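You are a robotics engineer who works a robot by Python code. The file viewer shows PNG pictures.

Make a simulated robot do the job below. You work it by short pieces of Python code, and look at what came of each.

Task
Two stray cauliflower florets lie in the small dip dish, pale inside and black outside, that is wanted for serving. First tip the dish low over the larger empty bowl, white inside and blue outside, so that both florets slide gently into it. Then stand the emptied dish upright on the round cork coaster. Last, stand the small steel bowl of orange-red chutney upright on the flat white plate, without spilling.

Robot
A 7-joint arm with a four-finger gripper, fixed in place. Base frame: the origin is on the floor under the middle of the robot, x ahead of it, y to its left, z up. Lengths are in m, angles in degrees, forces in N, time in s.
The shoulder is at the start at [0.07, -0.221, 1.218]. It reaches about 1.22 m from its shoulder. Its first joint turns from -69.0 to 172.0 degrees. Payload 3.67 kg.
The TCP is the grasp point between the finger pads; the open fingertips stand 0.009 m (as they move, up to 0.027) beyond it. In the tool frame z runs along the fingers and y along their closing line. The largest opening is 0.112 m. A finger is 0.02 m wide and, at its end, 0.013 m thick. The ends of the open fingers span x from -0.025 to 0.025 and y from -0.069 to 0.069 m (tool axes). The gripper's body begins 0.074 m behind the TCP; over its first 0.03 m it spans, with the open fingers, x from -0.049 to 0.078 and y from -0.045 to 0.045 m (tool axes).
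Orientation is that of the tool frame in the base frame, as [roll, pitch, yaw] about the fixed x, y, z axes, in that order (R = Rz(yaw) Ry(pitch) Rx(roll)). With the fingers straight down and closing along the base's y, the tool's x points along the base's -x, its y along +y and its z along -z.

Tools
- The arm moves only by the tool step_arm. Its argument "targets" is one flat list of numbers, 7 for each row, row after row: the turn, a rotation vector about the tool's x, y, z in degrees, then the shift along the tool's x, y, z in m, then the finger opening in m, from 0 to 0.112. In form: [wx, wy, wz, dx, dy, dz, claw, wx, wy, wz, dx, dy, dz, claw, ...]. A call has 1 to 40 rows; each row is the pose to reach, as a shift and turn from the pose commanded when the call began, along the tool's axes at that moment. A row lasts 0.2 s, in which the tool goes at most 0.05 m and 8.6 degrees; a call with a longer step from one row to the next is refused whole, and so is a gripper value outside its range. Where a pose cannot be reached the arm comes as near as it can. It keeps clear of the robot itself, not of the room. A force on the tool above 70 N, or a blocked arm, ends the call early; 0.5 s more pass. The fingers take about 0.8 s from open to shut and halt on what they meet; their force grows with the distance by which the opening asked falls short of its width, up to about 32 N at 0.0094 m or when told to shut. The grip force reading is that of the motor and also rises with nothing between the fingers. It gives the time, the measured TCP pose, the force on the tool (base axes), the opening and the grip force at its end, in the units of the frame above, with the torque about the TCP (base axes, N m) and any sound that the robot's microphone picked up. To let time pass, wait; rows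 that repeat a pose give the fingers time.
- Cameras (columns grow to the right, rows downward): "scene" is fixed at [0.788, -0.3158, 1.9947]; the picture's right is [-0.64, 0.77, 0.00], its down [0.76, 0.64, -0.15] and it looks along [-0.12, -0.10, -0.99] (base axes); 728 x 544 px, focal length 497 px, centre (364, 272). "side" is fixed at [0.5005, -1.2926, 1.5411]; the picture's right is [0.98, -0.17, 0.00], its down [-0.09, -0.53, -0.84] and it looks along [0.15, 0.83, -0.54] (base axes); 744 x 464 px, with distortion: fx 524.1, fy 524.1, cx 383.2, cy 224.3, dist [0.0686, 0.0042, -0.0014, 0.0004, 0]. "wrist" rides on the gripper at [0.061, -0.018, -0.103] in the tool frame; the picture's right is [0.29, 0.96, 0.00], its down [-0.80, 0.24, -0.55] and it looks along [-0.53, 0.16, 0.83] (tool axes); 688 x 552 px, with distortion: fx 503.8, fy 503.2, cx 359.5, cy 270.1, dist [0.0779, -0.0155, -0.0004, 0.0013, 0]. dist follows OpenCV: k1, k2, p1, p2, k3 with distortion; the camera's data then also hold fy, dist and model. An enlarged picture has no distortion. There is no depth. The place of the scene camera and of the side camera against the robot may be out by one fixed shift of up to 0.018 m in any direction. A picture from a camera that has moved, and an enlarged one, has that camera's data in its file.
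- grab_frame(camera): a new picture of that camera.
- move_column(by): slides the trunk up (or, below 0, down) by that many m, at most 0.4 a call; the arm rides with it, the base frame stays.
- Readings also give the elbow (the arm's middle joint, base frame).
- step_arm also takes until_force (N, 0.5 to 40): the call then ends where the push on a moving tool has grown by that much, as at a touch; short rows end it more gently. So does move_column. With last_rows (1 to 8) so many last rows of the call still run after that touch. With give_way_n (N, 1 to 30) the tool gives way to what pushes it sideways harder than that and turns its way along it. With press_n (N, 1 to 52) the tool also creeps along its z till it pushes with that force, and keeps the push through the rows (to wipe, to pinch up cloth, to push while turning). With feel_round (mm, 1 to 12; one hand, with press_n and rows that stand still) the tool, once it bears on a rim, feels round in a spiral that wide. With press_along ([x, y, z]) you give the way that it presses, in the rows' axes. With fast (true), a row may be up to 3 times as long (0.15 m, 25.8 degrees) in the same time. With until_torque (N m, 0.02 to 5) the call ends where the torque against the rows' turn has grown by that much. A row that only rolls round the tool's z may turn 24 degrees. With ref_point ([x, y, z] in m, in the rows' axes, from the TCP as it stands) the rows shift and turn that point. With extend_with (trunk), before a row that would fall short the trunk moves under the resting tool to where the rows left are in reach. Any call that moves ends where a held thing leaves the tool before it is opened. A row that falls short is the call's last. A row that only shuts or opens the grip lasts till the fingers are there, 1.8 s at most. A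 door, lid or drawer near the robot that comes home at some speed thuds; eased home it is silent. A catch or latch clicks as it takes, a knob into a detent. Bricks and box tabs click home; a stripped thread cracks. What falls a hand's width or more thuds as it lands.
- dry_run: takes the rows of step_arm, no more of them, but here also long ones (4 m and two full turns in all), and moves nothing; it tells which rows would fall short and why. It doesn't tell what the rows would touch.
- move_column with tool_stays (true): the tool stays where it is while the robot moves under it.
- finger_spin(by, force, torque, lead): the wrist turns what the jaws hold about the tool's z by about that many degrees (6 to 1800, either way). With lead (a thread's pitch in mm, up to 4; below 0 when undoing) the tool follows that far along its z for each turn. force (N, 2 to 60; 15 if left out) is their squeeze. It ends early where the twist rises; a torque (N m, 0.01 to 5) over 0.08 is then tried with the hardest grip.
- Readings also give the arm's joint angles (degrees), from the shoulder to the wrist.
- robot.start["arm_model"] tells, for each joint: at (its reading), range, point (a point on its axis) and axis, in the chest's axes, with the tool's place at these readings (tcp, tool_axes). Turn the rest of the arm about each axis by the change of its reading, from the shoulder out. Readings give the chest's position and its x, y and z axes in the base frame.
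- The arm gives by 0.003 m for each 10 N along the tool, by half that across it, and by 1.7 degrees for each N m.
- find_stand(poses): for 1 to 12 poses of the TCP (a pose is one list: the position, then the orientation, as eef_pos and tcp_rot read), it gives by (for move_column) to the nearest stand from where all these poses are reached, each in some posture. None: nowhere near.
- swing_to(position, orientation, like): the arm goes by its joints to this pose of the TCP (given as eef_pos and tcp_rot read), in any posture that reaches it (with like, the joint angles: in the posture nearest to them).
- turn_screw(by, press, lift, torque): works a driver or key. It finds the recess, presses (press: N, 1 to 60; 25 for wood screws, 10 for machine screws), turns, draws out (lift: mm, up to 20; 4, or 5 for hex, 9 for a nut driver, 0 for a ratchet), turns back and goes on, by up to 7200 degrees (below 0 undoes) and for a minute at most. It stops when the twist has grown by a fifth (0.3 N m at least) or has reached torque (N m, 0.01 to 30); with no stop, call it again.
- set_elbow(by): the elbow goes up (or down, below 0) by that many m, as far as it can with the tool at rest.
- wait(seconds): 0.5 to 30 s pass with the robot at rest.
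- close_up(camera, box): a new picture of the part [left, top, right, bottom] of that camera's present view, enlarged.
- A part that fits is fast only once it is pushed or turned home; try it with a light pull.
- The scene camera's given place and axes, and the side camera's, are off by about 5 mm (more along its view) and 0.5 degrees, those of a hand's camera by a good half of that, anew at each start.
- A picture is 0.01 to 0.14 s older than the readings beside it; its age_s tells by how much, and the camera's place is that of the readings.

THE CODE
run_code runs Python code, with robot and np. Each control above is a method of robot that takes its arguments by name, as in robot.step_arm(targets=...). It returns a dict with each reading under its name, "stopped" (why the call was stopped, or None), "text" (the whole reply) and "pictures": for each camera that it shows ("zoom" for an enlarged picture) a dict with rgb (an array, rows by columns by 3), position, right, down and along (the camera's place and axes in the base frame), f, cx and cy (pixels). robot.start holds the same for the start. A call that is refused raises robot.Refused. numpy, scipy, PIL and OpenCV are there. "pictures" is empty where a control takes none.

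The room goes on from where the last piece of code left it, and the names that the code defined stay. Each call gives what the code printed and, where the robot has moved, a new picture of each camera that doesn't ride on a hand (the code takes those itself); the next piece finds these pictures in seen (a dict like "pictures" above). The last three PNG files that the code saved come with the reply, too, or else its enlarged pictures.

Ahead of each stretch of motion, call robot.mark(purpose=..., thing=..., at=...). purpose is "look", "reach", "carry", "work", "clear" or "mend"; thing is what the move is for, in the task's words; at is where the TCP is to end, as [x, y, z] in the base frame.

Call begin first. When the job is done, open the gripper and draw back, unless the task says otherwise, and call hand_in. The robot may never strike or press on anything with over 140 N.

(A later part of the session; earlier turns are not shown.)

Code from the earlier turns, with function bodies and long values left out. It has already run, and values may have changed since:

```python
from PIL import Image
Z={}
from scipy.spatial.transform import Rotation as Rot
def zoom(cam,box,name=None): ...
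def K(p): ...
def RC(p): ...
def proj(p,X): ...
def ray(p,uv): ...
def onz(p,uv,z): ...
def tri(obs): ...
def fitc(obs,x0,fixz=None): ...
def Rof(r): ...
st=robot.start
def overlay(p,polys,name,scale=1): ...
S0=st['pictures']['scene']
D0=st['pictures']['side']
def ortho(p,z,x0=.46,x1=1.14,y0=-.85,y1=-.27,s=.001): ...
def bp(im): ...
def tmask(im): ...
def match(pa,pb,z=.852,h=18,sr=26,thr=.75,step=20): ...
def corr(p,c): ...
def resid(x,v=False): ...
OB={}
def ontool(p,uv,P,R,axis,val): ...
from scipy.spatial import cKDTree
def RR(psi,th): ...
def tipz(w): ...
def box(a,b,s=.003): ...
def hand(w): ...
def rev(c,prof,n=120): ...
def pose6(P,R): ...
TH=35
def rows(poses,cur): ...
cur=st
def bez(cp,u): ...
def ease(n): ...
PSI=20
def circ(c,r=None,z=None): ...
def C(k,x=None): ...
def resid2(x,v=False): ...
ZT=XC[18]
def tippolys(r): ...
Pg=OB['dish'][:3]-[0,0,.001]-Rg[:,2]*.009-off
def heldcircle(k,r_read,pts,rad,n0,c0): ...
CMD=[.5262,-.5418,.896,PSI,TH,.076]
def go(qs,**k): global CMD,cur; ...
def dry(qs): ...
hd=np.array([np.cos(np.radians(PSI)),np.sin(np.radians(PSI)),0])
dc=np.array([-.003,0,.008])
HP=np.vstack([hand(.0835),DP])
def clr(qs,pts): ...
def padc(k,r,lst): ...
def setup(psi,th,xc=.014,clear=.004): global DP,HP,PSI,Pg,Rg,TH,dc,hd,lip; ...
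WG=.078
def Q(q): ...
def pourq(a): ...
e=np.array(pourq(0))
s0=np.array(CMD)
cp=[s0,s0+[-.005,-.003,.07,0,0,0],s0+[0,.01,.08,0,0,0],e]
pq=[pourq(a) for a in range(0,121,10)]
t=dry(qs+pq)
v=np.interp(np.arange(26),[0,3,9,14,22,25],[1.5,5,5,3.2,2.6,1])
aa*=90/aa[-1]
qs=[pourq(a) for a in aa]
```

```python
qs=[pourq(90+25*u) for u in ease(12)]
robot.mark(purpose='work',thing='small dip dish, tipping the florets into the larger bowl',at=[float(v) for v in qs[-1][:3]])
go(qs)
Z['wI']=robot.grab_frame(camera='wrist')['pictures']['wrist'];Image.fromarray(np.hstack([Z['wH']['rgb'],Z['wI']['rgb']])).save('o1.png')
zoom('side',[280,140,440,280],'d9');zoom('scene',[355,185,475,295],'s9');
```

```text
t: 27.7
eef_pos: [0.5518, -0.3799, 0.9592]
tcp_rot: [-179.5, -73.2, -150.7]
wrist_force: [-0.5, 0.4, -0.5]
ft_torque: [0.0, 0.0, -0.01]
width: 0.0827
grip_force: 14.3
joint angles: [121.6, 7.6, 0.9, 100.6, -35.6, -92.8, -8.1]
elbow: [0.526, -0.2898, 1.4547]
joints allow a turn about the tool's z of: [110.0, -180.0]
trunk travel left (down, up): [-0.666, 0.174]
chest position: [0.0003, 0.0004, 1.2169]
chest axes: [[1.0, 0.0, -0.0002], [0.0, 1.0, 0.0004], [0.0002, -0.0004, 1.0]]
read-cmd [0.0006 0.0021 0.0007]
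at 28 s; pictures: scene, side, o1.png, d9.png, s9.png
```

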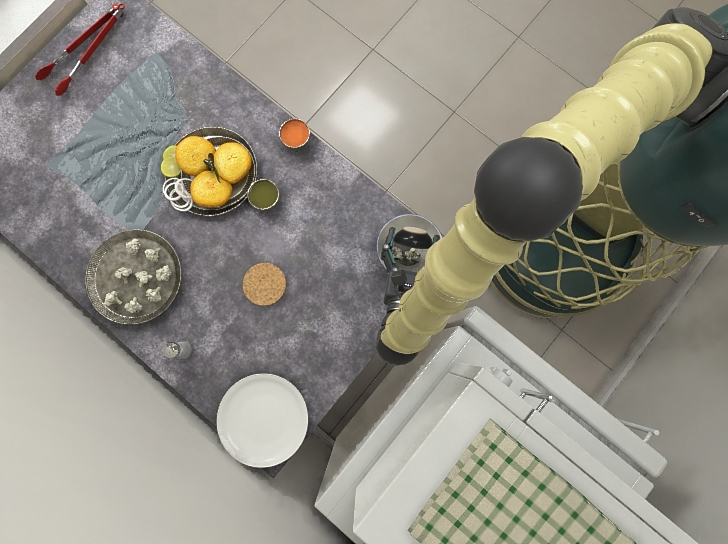

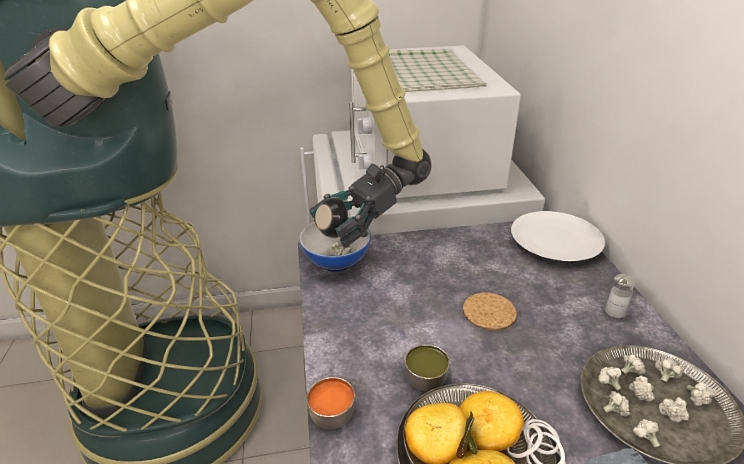

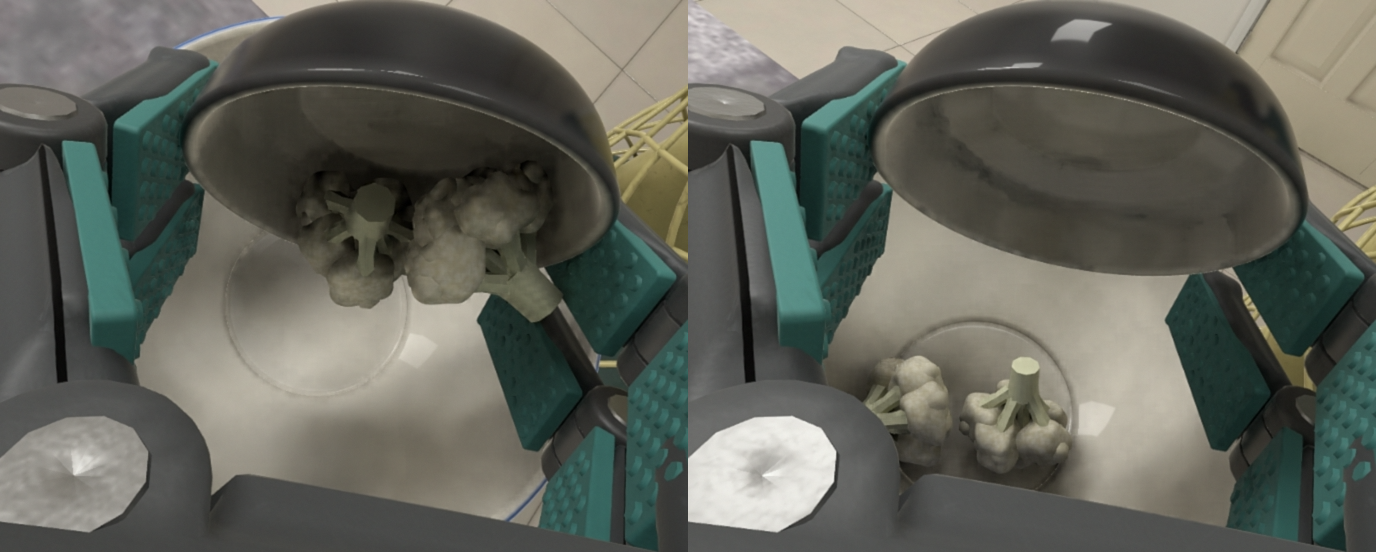

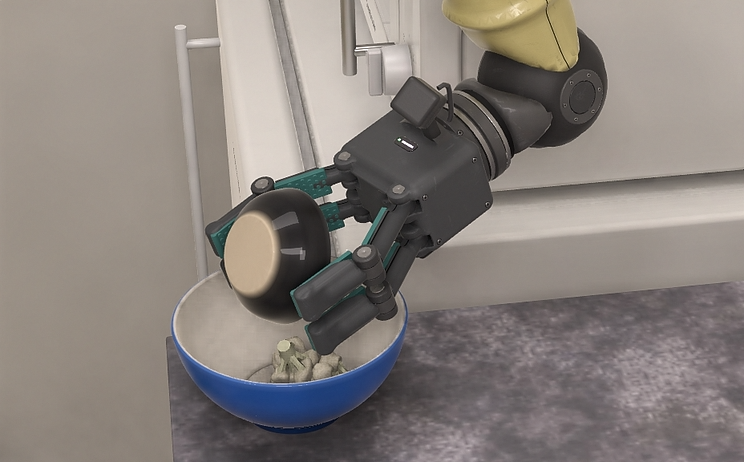

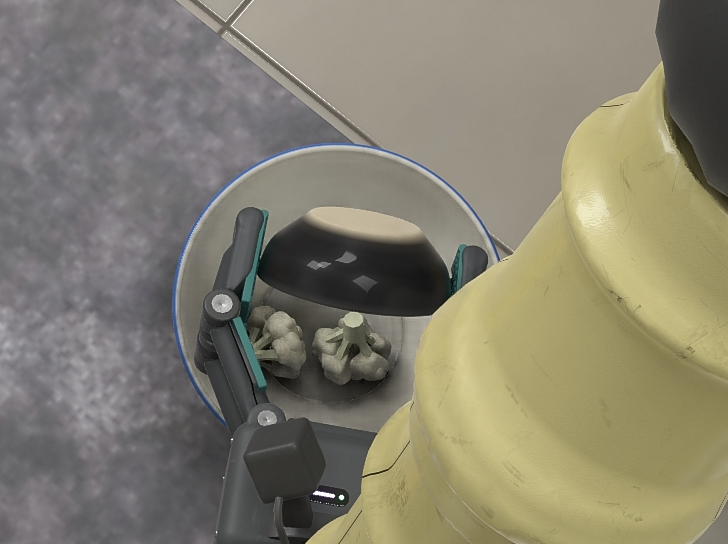

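```python
def timed(cp,vmax=.04,wmax=7.5,ramp=3,ramp2=4):
    us=np.linspace(0,1,400);q=np.array([bez(cp,u) for u in us])
    dp=np.linalg.norm(np.diff(q[:,:3],axis=0),axis=1)/vmax;dr=np.linalg.norm(np.diff(q[:,3:5],axis=0),axis=1)/wmax
    s=np.r_[0,np.cumsum((dp**4+dr**4)**.25)]
    n=int(np.ceil(s[-1]+(ramp+ramp2)/2));k=np.arange(n)+.5
    v=np.minimum(1,np.minimum(k/ramp,(n-k)/ramp2));c=np.cumsum(v);c*=s[-1]/c[-1]
    return [bez(cp,u) for u in np.interp(c,s,us)]
Rc=RR(0,TH);Pc=OB['coast'][:3]-Rc@(dc+[-.001,0,0]);Pc[2]=.9010
s0=np.array(CMD);e=np.array(list(Pc+[0,0,.008])+[0,TH+.15,WG])
cp=[s0,s0+[0,0,.07,0,30,0],np.array([.66,-.47,1.02,15,0,WG]),np.array([Pc[0]-.01,Pc[1]+.005,.98,0,TH,WG]),e]
qs=timed(cp);print(len(qs),clr(qs,HP));print([round((Q(q)[0]+HP@Q(q)[1].T)[:,2].min()-ZT,3) for q in qs])
t=dry(qs);print(t)
if min(clr(qs,HP))>.009 and t.startswith('every'):
    robot.mark(purpose='carry',thing='emptied dip dish',at=[float(v) for v in Pc])
    go(qs)
    Z['wJ']=robot.grab_frame(camera='wrist')['pictures']['wrist'];Image.fromarray(np.hstack([Z['wE']['rgb'],Z['wJ']['rgb']])).save('o1.png')
    zoom('side',[420,255,540,345],'de');zoom('scene',[220,240,315,325],'se');
```

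```text
21 [0.015, 0.019, 0.024, 0.03, 0.037, 0.044, 0.048, 0.048, 0.05, 0.055, 0.06, 0.064, 0.079, 0.1, 0.123, 0.142, 0.154, 0.161, 0.161, 0.157, 0.155]
[np.float64(0.069), np.float64(0.076), np.float64(0.086), np.float64(0.095), np.float64(0.102), np.float64(0.107), np.float64(0.111), np.float64(0.112), np.float64(0.112), np.float64(0.11), np.float64(0.107), np.float64(0.102), np.float64(0.096), np.float64(0.089), np.float64(0.081), np.float64(0.072), np.float64(0.059), np.float64(0.044), np.float64(0.029), np.float64(0.016), np.float64(0.011)]
every row is in reach
t: 32.2
eef_pos: [0.8323, -0.5885, 0.9074]
tcp_rot: [-179.7, 42.0, -179.7]
wrist_force: [-0.4, -0.4, -1.3]
ft_torque: [0.03, -0.03, -0.03]
width: 0.0827
grip_force: 14.4
joint angles: [131.7, 40.2, -5.2, 95.3, -43.9, 7.7, 3.1]
elbow: [0.3894, -0.5596, 1.4508]
joints allow a turn about the tool's z of: [310.0, -320.0]
trunk travel left (down, up): [-0.666, 0.174]
chest position: [0.0007, -0.0012, 1.2173]
chest axes: [[1.0, 0.0, -0.0004], [0.0, 1.0, 0.0004], [0.0004, -0.0004, 1.0]]
read-cmd [ 0.0015  0.0005 -0.0016]
at 32 s; pictures: scene, side, o1.png, de.png, se.png
```

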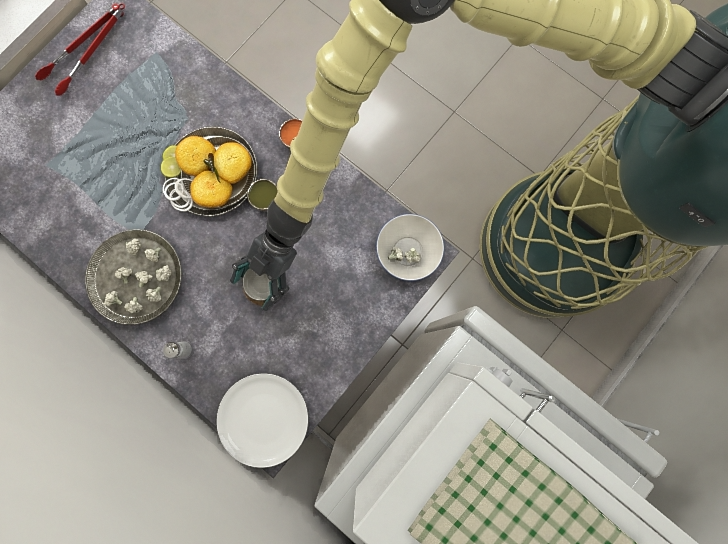

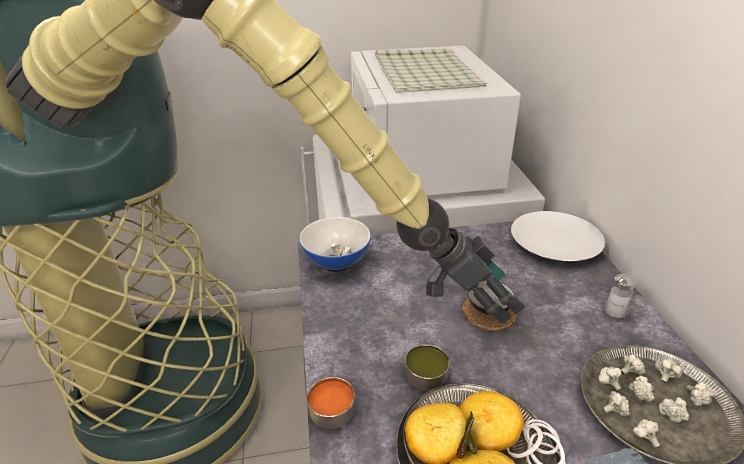

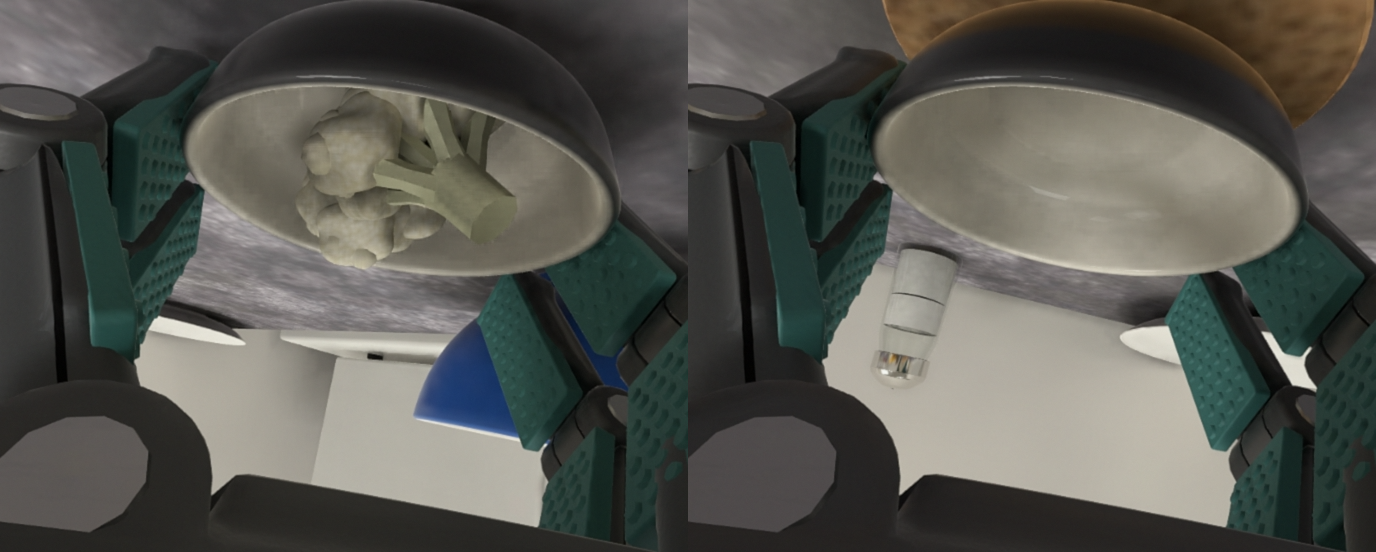

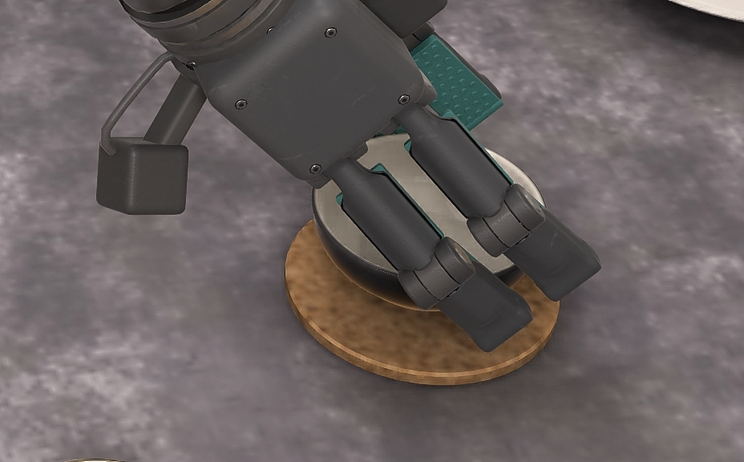

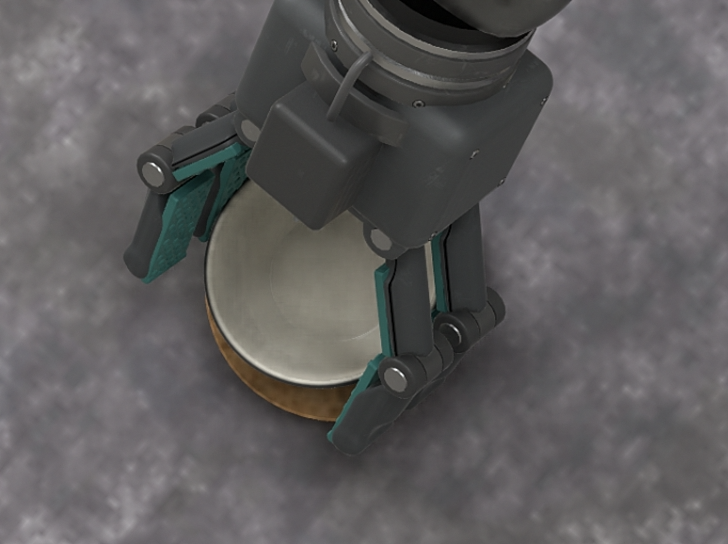

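```python
r=fitc([(C('se'),[(204,268),(240,355),(320,387),(220,210)]),(C('de'),[(311,195),(345,250),(390,270),(520,170),(380,136)])],[.82,-.59,.9,.042]);print(r,OB['coast'])
d=np.clip(OB['coast'][:2]-r[0][:2],-.004,.004);print(d)
s0=np.array(CMD)
qs=[s0+np.r_[d*min(1,(i+1)/2),-dz,0,0,0] for i,dz in enumerate([.002,.004,.0055,.007,.008,.009,.010,.011,.012])]
robot.mark(purpose='carry',thing='emptied dip dish',at=[float(v) for v in Pc])
go(qs,until_force=2.5)
Z['wK']=robot.grab_frame(camera='wrist')['pictures']['wrist'];Image.fromarray(np.hstack([Z['wJ']['rgb'],Z['wK']['rgb']])).save('o1.png')
zoom('side',[420,255,540,345],'de');zoom('side',[295,365,375,440],'df');
```

```text
(array([ 0.818 , -0.589 ,  0.9031,  0.0413]), 0.00055) [ 0.8187 -0.589   0.8665  0.0497]
[0.0007 0.    ]
t: 33.7
eef_pos: [0.8322, -0.588, 0.9029]
tcp_rot: [-179.6, 41.9, -179.7]
wrist_force: [-0.1, 0.5, -0.4]
ft_torque: [0.01, 0.03, -0.01]
width: 0.0827
grip_force: 14.8
joint angles: [131.0, 40.2, -4.9, 94.9, -43.8, 7.9, 3.1]
elbow: [0.3923, -0.5571, 1.4512]
joints allow a turn about the tool's z of: [310.0, -320.0]
trunk travel left (down, up): [-0.666, 0.174]
chest position: [0.0005, -0.0016, 1.2173]
chest axes: [[1.0, 0.0, -0.0002], [0.0, 1.0, 0.0007], [0.0002, -0.0007, 1.0]]
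stopped in row 5: the force on the tool changed by as much as was asked; the commanded pose now lies on the row's line, as far along as the tool got
read-cmd [0.0007 0.001  0.0059]
at 34 s; pictures: scene, side, o1.png, de.png, df.png
```

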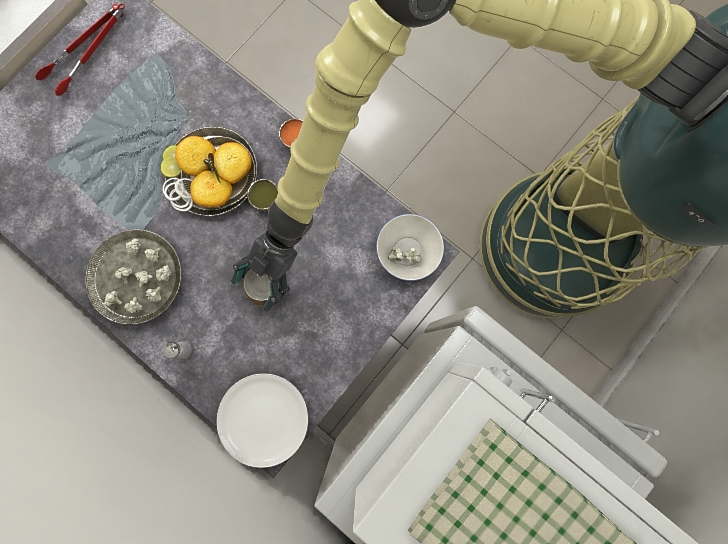

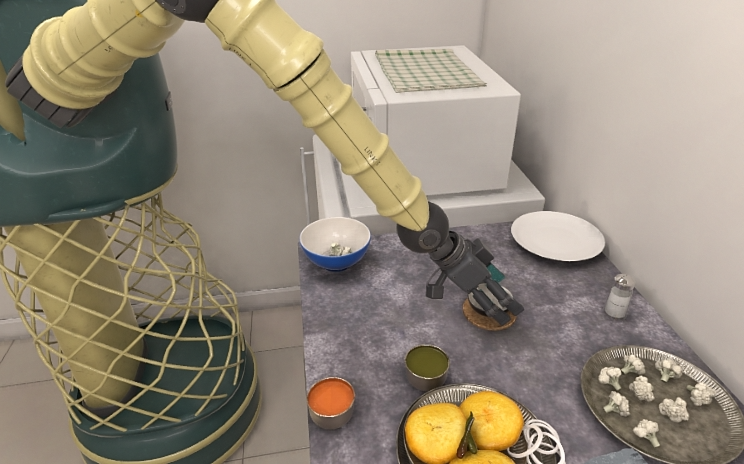

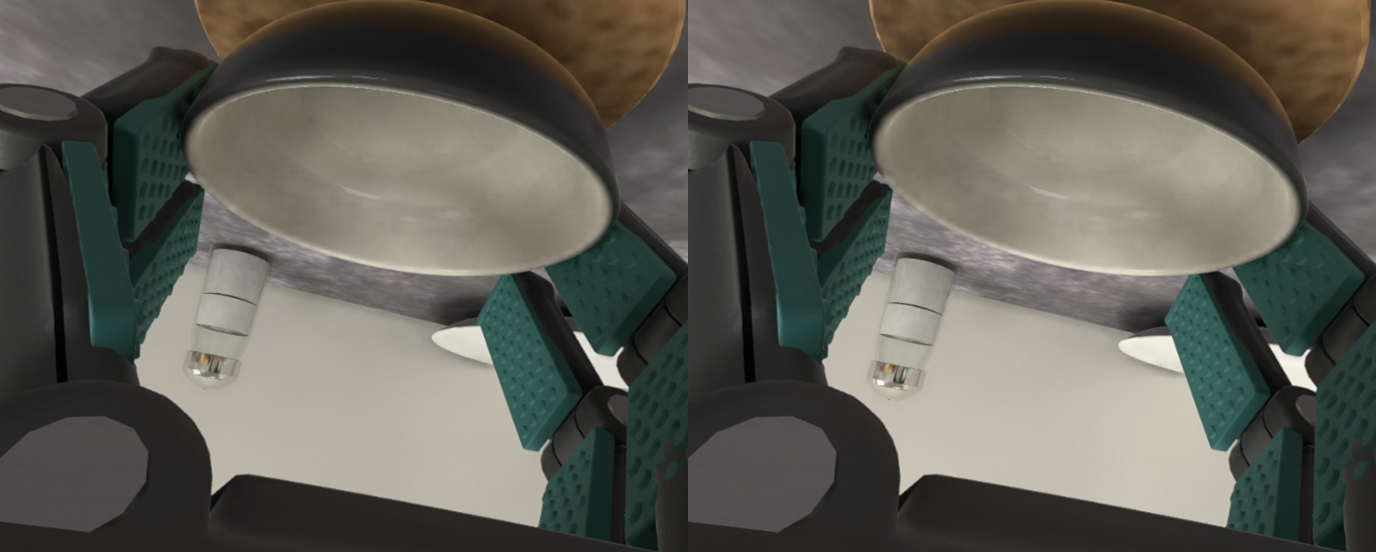

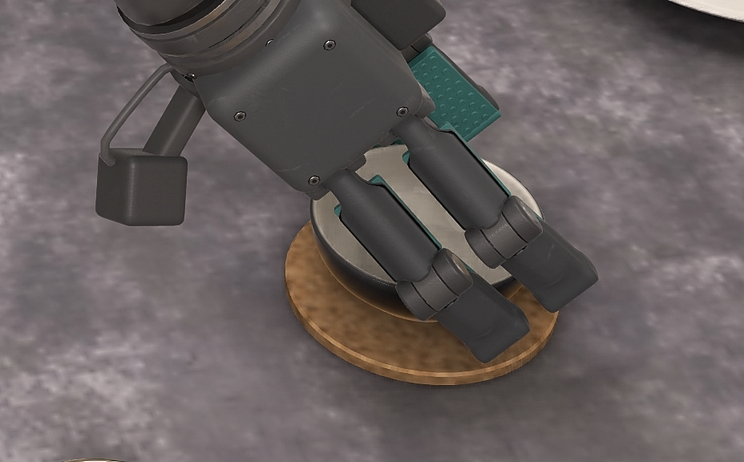

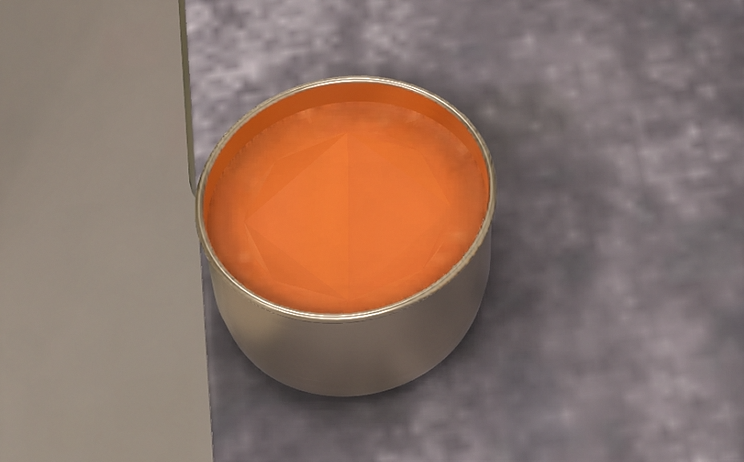

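```python
CMD=[.8320,-.5884,.9027,0.2,TH+.05,WG]
T2=30;R2=RR(0,T2);s_,c_=np.sin(np.radians(T2)),np.cos(np.radians(T2))
dz=(OB['chut'][2]-ZT-.008-.011*s_)/c_;cc=np.array([.0145,0,.022-dz]);P2=OB['chut'][:3]-R2@cc;print(cc,P2)
print('buns',tri([(S0,(233,161)),(D0,(436,425))]),onz(S0,[(212,172)],.89))
obs=np.vstack([rev(OB['coast'],[(.042,.896),(.04,.888)]),rev(OB['green'],[(.036,.898),(.02,.898)]),rev(OB['chut'],[(.036,.899),(.034,.88)]),rev([.705,-.84],[(r,.93) for r in np.arange(0,.1,.01)])])
OT=cKDTree(obs)
WO=.098
s0=np.array(CMD);s1=s0.copy();s1[5]=WO
cp=[s1,s1+[-.03,0,.13,0,0,0],np.array([.72,-.63,1.02,0,38,WO]),np.array([P2[0]+.0,P2[1],1.03,0,T2,WO]),np.array([P2[0]-.005,P2[1],1.0,0,T2,WO]),np.array(list(P2)+[0,T2,WO])]
qs=timed(cp,vmax=.04,ramp=4,ramp2=6)
cl=[round(float(OT.query(Q(q)[0]+hand(WO)@Q(q)[1].T)[0].min()),3) for q in qs];print(len(qs),cl)
t=dry(qs+[list(P2+[0,0,.07])+[0,T2,WO],[1.057,-.391,.97,0,T2,WO],[1.057,-.391,.9,0,T2,WO]]);print(t)
if min(cl)>.005 and t.startswith('every'):
    robot.mark(purpose='clear',thing='emptied dip dish',at=[float(v) for v in s0[:3]])
    go([list(s0[:5])+[w] for w in(.086,WO)])
    if not cur['stopped'] and cur['width']>.095:
        robot.mark(purpose='reach',thing='small steel bowl of orange-red chutney',at=[float(v) for v in P2])
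        go(qs)
        Z['wL']=robot.grab_frame(camera='wrist')['pictures']['wrist'];overlay(C('wL'),[circ(OB['chut'])],'o1',2)
        zoom('side',[270,340,390,445],'dg');zoom('scene',[245,85,345,175],'sg');
```

```text
[ 0.0145      0.         -0.00371463] [ 0.52101468 -0.7627      0.90203304]
buns (array([ 0.65597017, -0.83071793,  0.8860917 ]), [np.float64(0.0030806291894441115), np.float64(0.003080629189444234)]) [[ 0.70471871 -0.84723372  0.89      ]]
18 [0.007, 0.007, 0.019, 0.045, 0.069, 0.079, 0.069, 0.065, 0.065, 0.067, 0.073, 0.072, 0.052, 0.029, 0.014, 0.013, 0.013, 0.013]
every row is in reach
t: 34.5
eef_pos: [0.8319, -0.5879, 0.9031]
tcp_rot: [-179.9, 41.7, -179.8]
wrist_force: [-0.2, 0.4, -0.2]
mean force: [0.12, -0.2, -0.07]
ft_torque: [0.01, -0.03, 0.01]
width: 0.0984
grip_force: 0.0
joint angles: [131.1, 40.3, -4.8, 95.0, -43.8, 7.7, 3.1]
elbow: [0.3886, -0.5588, 1.4474]
joints allow a turn about the tool's z of: [310.0, -320.0]
trunk travel left (down, up): [-0.666, 0.174]
chest position: [0.0006, -0.0017, 1.2173]
chest axes: [[1.0, 0.0, -0.0003], [0.0, 1.0, 0.0008], [0.0003, -0.0008, 1.0]]
read-cmd [-0.0001  0.0005  0.0004]
t: 39.4
eef_pos: [0.5217, -0.7593, 0.9047]
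tcp_rot: [179.8, 29.8, 179.9]
wrist_force: [0.2, -0.3, -0.2]
ft_torque: [0.04, 0.01, 0.01]
width: 0.0984
grip_force: 0.2
joint angles: [168.0, 53.2, -44.7, 108.9, 18.6, -7.9, -83.3]
elbow: [0.157, -0.6526, 1.4953]
joints allow a turn about the tool's z of: [300.0, -100.0]
trunk travel left (down, up): [-0.666, 0.174]
chest position: [-0.0001, -0.0075, 1.2195]
chest axes: [[1.0, 0.0, -0.0002], [0.0, 1.0, 0.0057], [0.0002, -0.0057, 1.0]]
read-cmd [0.0007 0.0034 0.0027]
at 39 s; pictures: scene, side, o1.png, dg.png, sg.png
```

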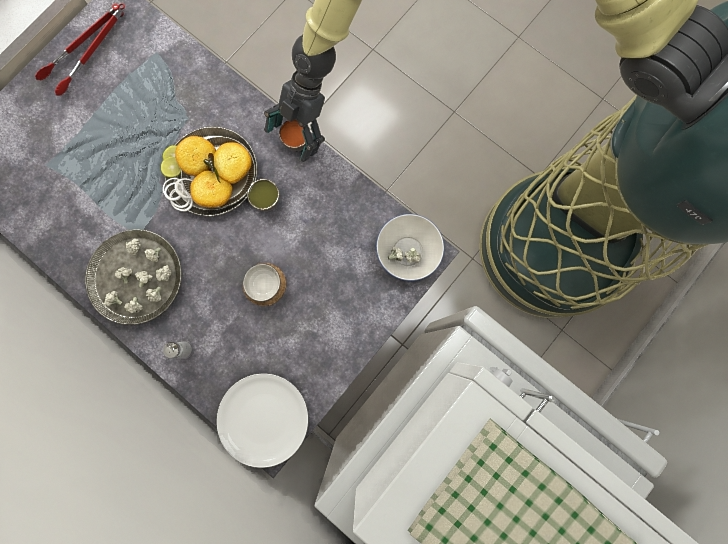

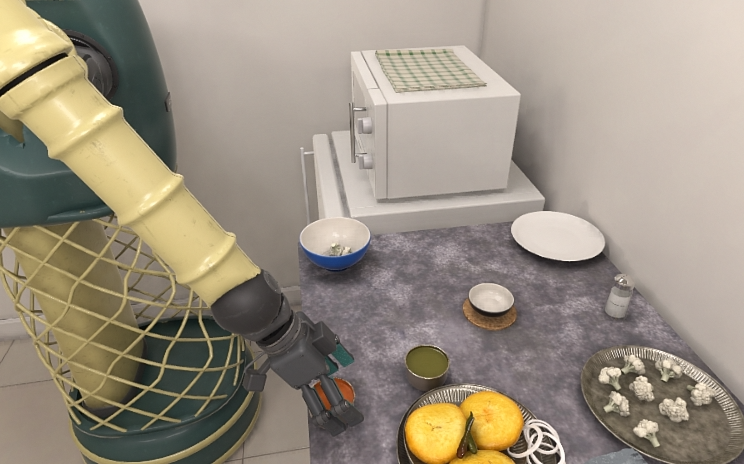

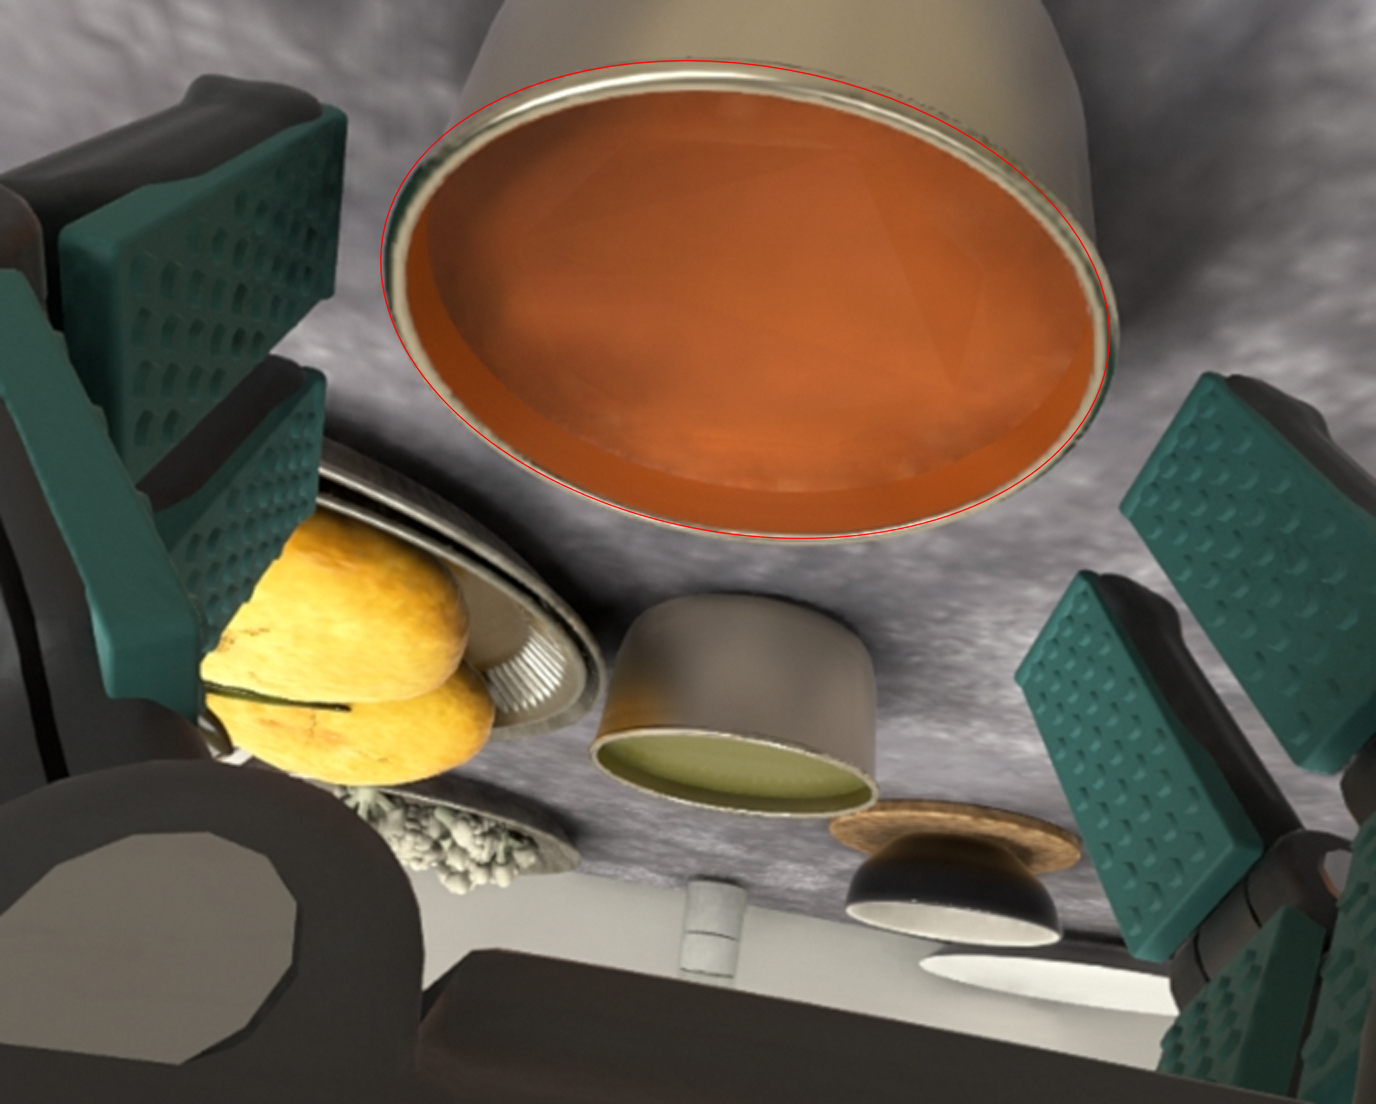

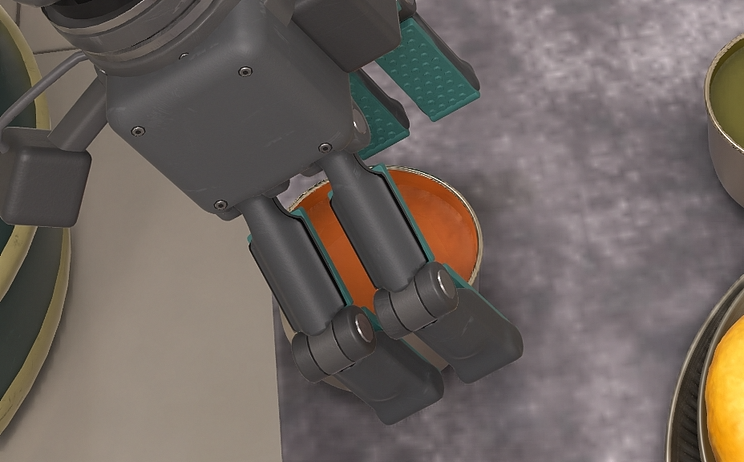

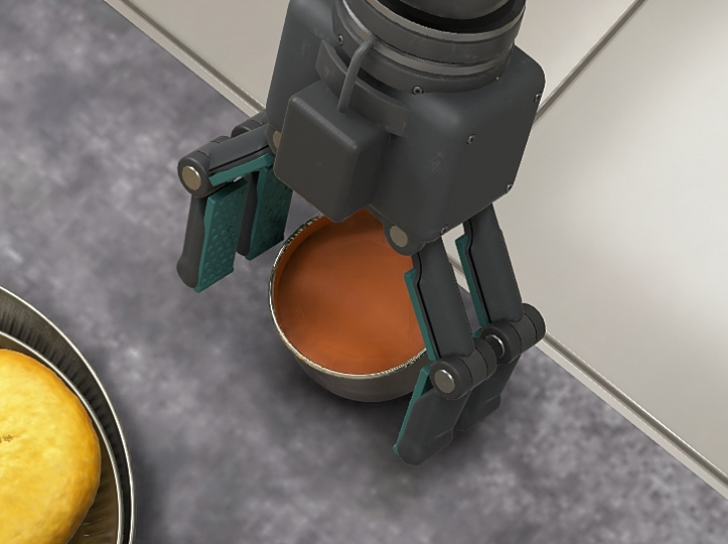

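```python
am=st['arm_model']
def fk(j):
    R=np.eye(3);t=np.zeros(3)
    for a,p,d in zip(am['axis'],am['point'],np.array(j)-am['at']):
        Ri=Rot.from_rotvec(np.array(a)/np.linalg.norm(a)*np.radians(d)).as_matrix();p=np.array(p)
        t=t+R@(p-Ri@p);R=R@Ri
    return R@am['tcp']+t+[0,0,1.218],R@np.array(am['tool_axes']).T
def ik(j,P,R):
    j=np.array(j,float)
    for _ in range(15):
        p,r=fk(j);e=np.r_[P-p,.2*Rot.from_matrix(R@r.T).as_rotvec()]
        J=np.array([np.r_[(f:=fk(j+np.eye(7)[i]*.01))[0]-p,.2*Rot.from_matrix(f[1]@r.T).as_rotvec()]/.01 for i in range(7)]).T
        j+=np.linalg.pinv(J)@e
        if np.linalg.norm(e)<1e-5:break
    return j
for T in(30,16):
    path=[list(P2)+[0,t,WO] for t in np.linspace(30,T,4)]+[bez([list(P2)+[0,T,WO],list(P2+[0,0,.16])+[0,T,WO],[.8,-.45,1.0,0,T,WO],[1.057,-.391,1.0,0,T,WO],[1.057,-.391,.905,0,T,WO]],u) for u in np.linspace(0,1,16)]
    j=cur['joint angles'];out=[]
    for q in path: j=ik(j,*Q(q)[:2]);out.append(j.round(0))
    print(T,dry(path));print(np.array(out)[3::2])
print(heldcircle('wL',cur,np.array([(385,265),(700,60),(1120,330),(800,543),(465,125),(1000,140),(480,440),(1040,475)])/2,.0358,R2.T@[0,0,1],cc))
```

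```text
30 every row is in reach
[[168.  54. -45. 107.  18.  -9. -84.]
 [168.  50. -45. 109.  19. -10. -82.]
 [164.  43. -38. 111.  23. -10. -77.]
 [155.  36. -27. 110.  27.  -8. -70.]
 [144.  27. -17. 104.  32.  -9. -63.]
 [134.  17. -12.  94.  37. -13. -56.]
 [125.   9. -13.  80.  40. -19. -48.]
 [116.   4. -15.  67.  40. -24. -41.]
 [110.   4. -16.  60.  41. -25. -39.]]
16 every row is in reach
[[150.  42. -40. 104.  21. -19. -75.]
 [152.  38. -42. 105.  21. -21. -74.]
 [151.  31. -38. 106.  23. -23. -68.]
 [145.  22. -31. 105.  27. -24. -61.]
 [138.  14. -24.  98.  31. -28. -52.]
 [129.   7. -22.  85.  33. -33. -43.]
 [120.   2. -22.  70.  34. -40. -35.]
 [111.   1. -23.  55.  33. -45. -28.]
 [105.   2. -24.  47.  33. -47. -25.]]
(array([ 0.0167, -0.0027, -0.0027]), array([-0.015,  0.016,  1.   ]), np.float64(8.222381591397057e-05))
at 39 s; pictures: scene, side
```

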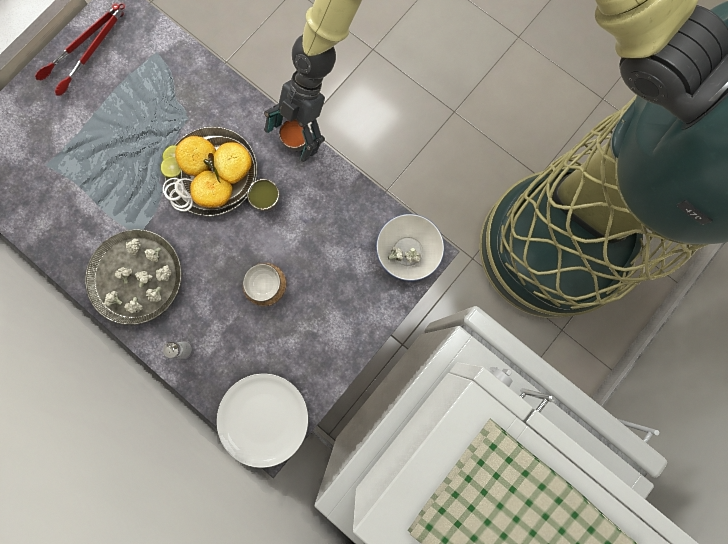

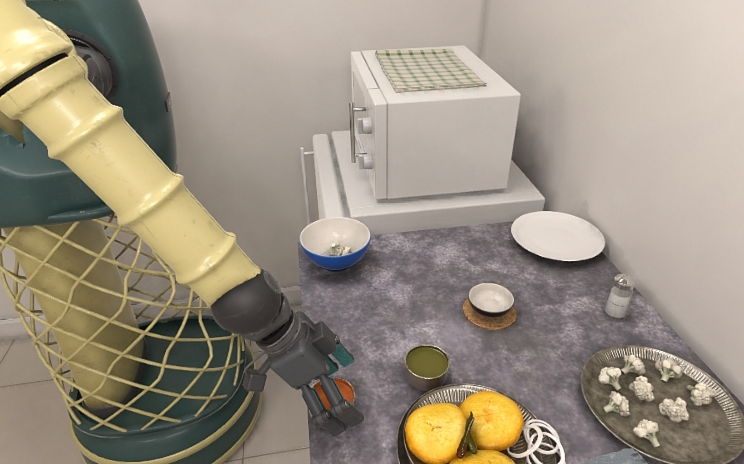

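```python
CMD[:3]=list(np.array(CMD[:3])+[.0005,.002,.0015])
T2=17;R2=RR(0,T2);s_,c_=np.sin(np.radians(T2)),np.cos(np.radians(T2))
dz=(OB['chut'][2]-ZT-.009-.011*s_)/c_;cc=np.array([.0145,0,.022-dz]);P2=OB['chut'][:3]-R2@cc;print(cc,P2)
robot.mark(purpose='reach',thing='small steel bowl of orange-red chutney',at=[float(v) for v in P2])
go([bez([CMD,list(P2)+[0,T2,.088]],u) for u in ease(6)])
Z['wM']=robot.grab_frame(camera='wrist')['pictures']['wrist'];overlay(C('wM'),[circ(OB['chut'])],'o1',2)
print('bowl centre in tool',((OB['chut'][:3]-cur['eef_pos'])@Rof(cur)).round(4))
zoom('side',[495,195,625,285],'dp');zoom('scene',[245,85,345,175],'sg');
```

```text
[ 0.0145      0.         -0.00262963] [ 0.52123525 -0.7627      0.89972466]
t: 41.8
eef_pos: [0.5189, -0.7628, 0.9002]
tcp_rot: [180.0, 16.9, 179.9]
wrist_force: [-0.6, 0.3, -0.5]
ft_torque: [0.03, 0.0, 0.04]
width: 0.089
grip_force: 0.0
joint angles: [151.3, 42.8, -40.6, 104.5, 19.9, -17.5, -75.0]
elbow: [0.2697, -0.5955, 1.5234]
joints allow a turn about the tool's z of: [290.0, -150.0]
trunk travel left (down, up): [-0.666, 0.174]
chest position: [-0.0, 0.0001, 1.2173]
chest axes: [[1.0, 0.0, -0.0001], [0.0, 1.0, 0.001], [0.0001, -0.001, 1.0]]
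read-cmd [-0.0023 -0.0001  0.0005]
bowl centre in tool [ 0.0124  0.0001 -0.0015]
at 42 s; pictures: scene, side, o1.png, dp.png, sg.png
```

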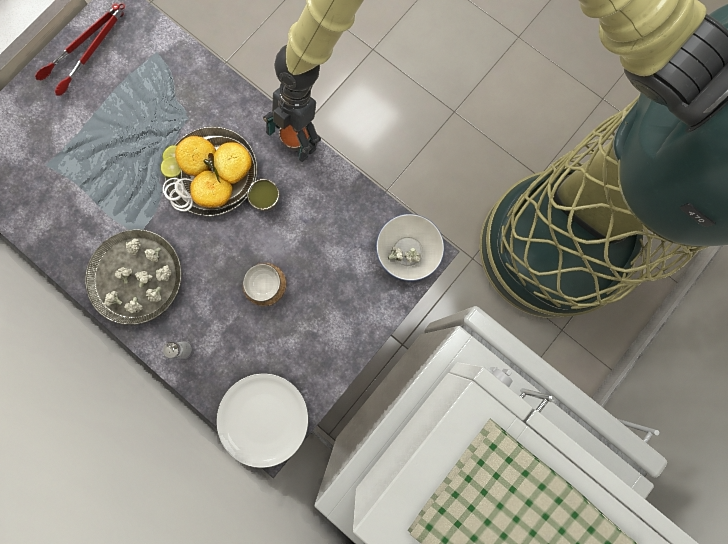

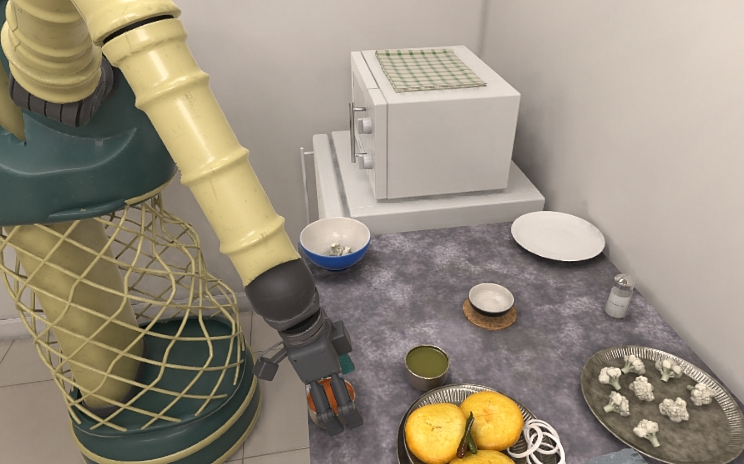

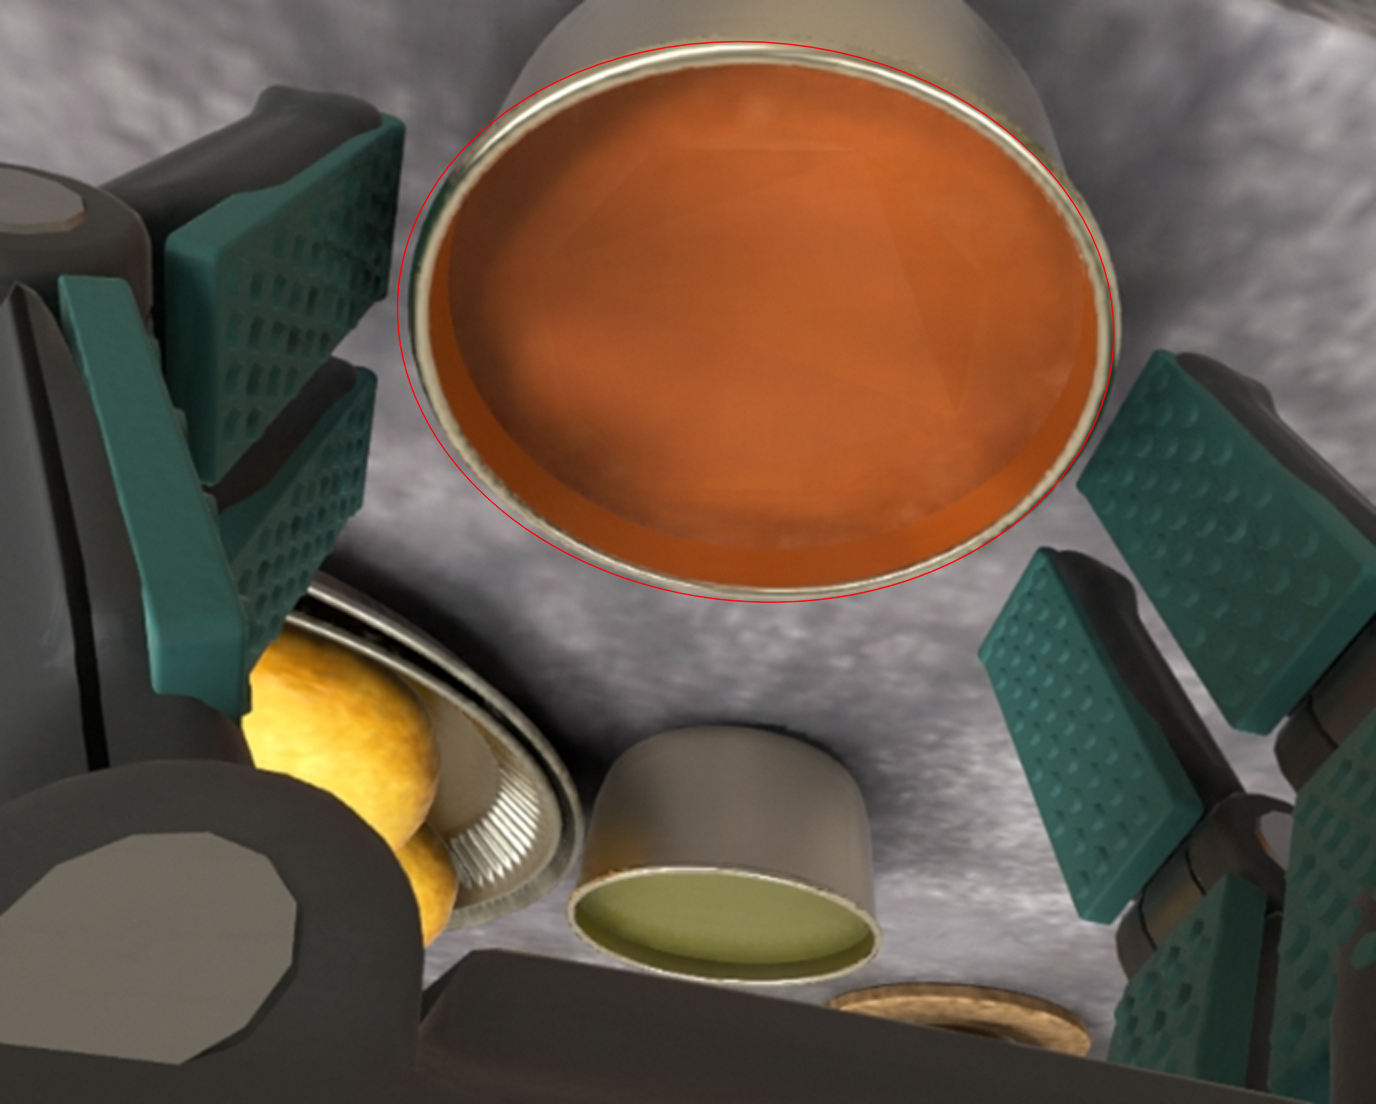

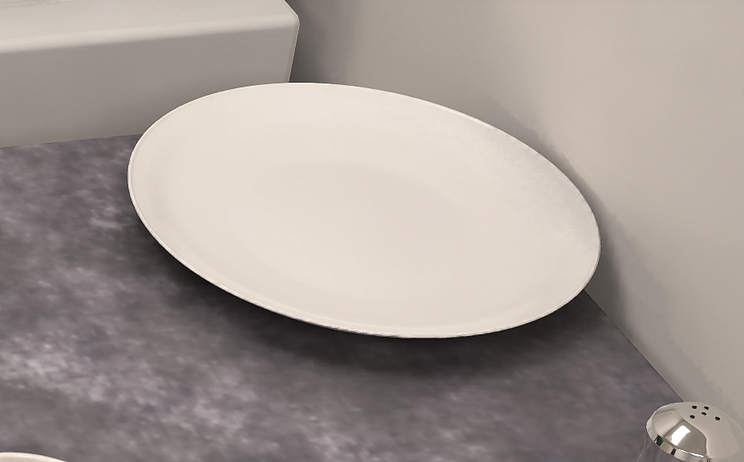

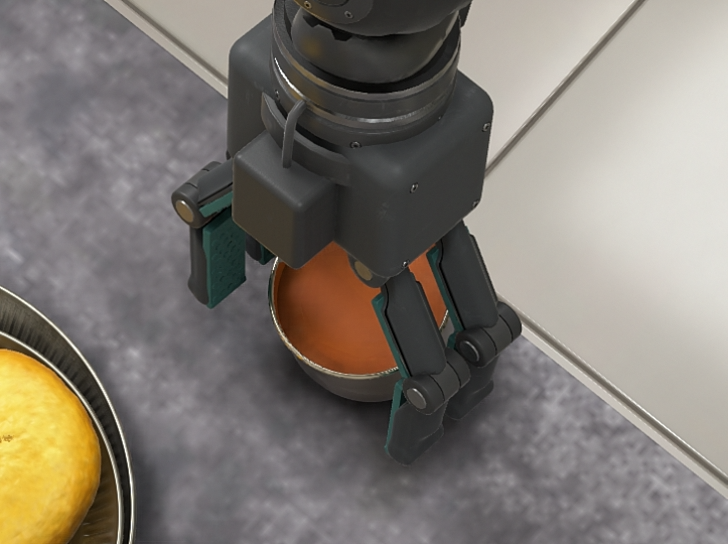

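```python
CMD[0]-=.0017
WC=.065
go([list(P2)+[0,T2,w] for w in(.080,.074,.070,WC)])
GR3=dict(cur)
Z['wN']=robot.grab_frame(camera='wrist')['pictures']['wrist']
if cur['grip_force']>11 and cur['width']>.068:
    robot.mark(purpose='carry',thing='small steel bowl of orange-red chutney',at=[1.0587,-.3912,.906])
    go([list(P2+np.array([0,0,.009])*u)+[0,T2,WC] for u in ease(4)])
Z['wO']=robot.grab_frame(camera='wrist')['pictures']['wrist']
Image.fromarray(np.hstack([Z['wN']['rgb'],Z['wO']['rgb']])).save('o1.png')
zoom('side',[270,340,390,445],'dg');
```

```text
t: 43.3
eef_pos: [0.5214, -0.7629, 0.9009]
tcp_rot: [179.9, 16.8, 179.8]
wrist_force: [-0.5, 2.1, 1.9]
mean force: [-0.04, -0.46, 0.11]
ft_torque: [-0.03, 0.02, -0.01]
width: 0.0687
grip_force: 11.2
joint angles: [151.0, 42.8, -40.4, 104.2, 19.9, -17.8, -74.8]
elbow: [0.2671, -0.5928, 1.5235]
joints allow a turn about the tool's z of: [280.0, -150.0]
trunk travel left (down, up): [-0.666, 0.174]
chest position: [-0.0, 0.0005, 1.2173]
chest axes: [[1.0, 0.0, -0.0001], [0.0, 1.0, 0.0007], [0.0001, -0.0007, 1.0]]
read-cmd [ 0.0002 -0.0002  0.0012]
t: 44.5
eef_pos: [0.5213, -0.7626, 0.9079]
tcp_rot: [179.9, 16.9, 179.8]
wrist_force: [-0.3, 0.3, -1.9]
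ft_torque: [0.02, -0.01, 0.01]
width: 0.0687
grip_force: 11.4
joint angles: [151.5, 42.4, -40.8, 104.3, 19.9, -18.3, -74.7]
elbow: [0.2694, -0.5875, 1.5279]
joints allow a turn about the tool's z of: [280.0, -150.0]
trunk travel left (down, up): [-0.666, 0.174]
chest position: [0.0002, 0.0005, 1.2173]
chest axes: [[1.0, 0.0, -0.0003], [0.0, 1.0, 0.0006], [0.0003, -0.0006, 1.0]]
read-cmd [ 0.0001  0.0001 -0.0008]
at 45 s; pictures: scene, side, o1.png, dg.png
```

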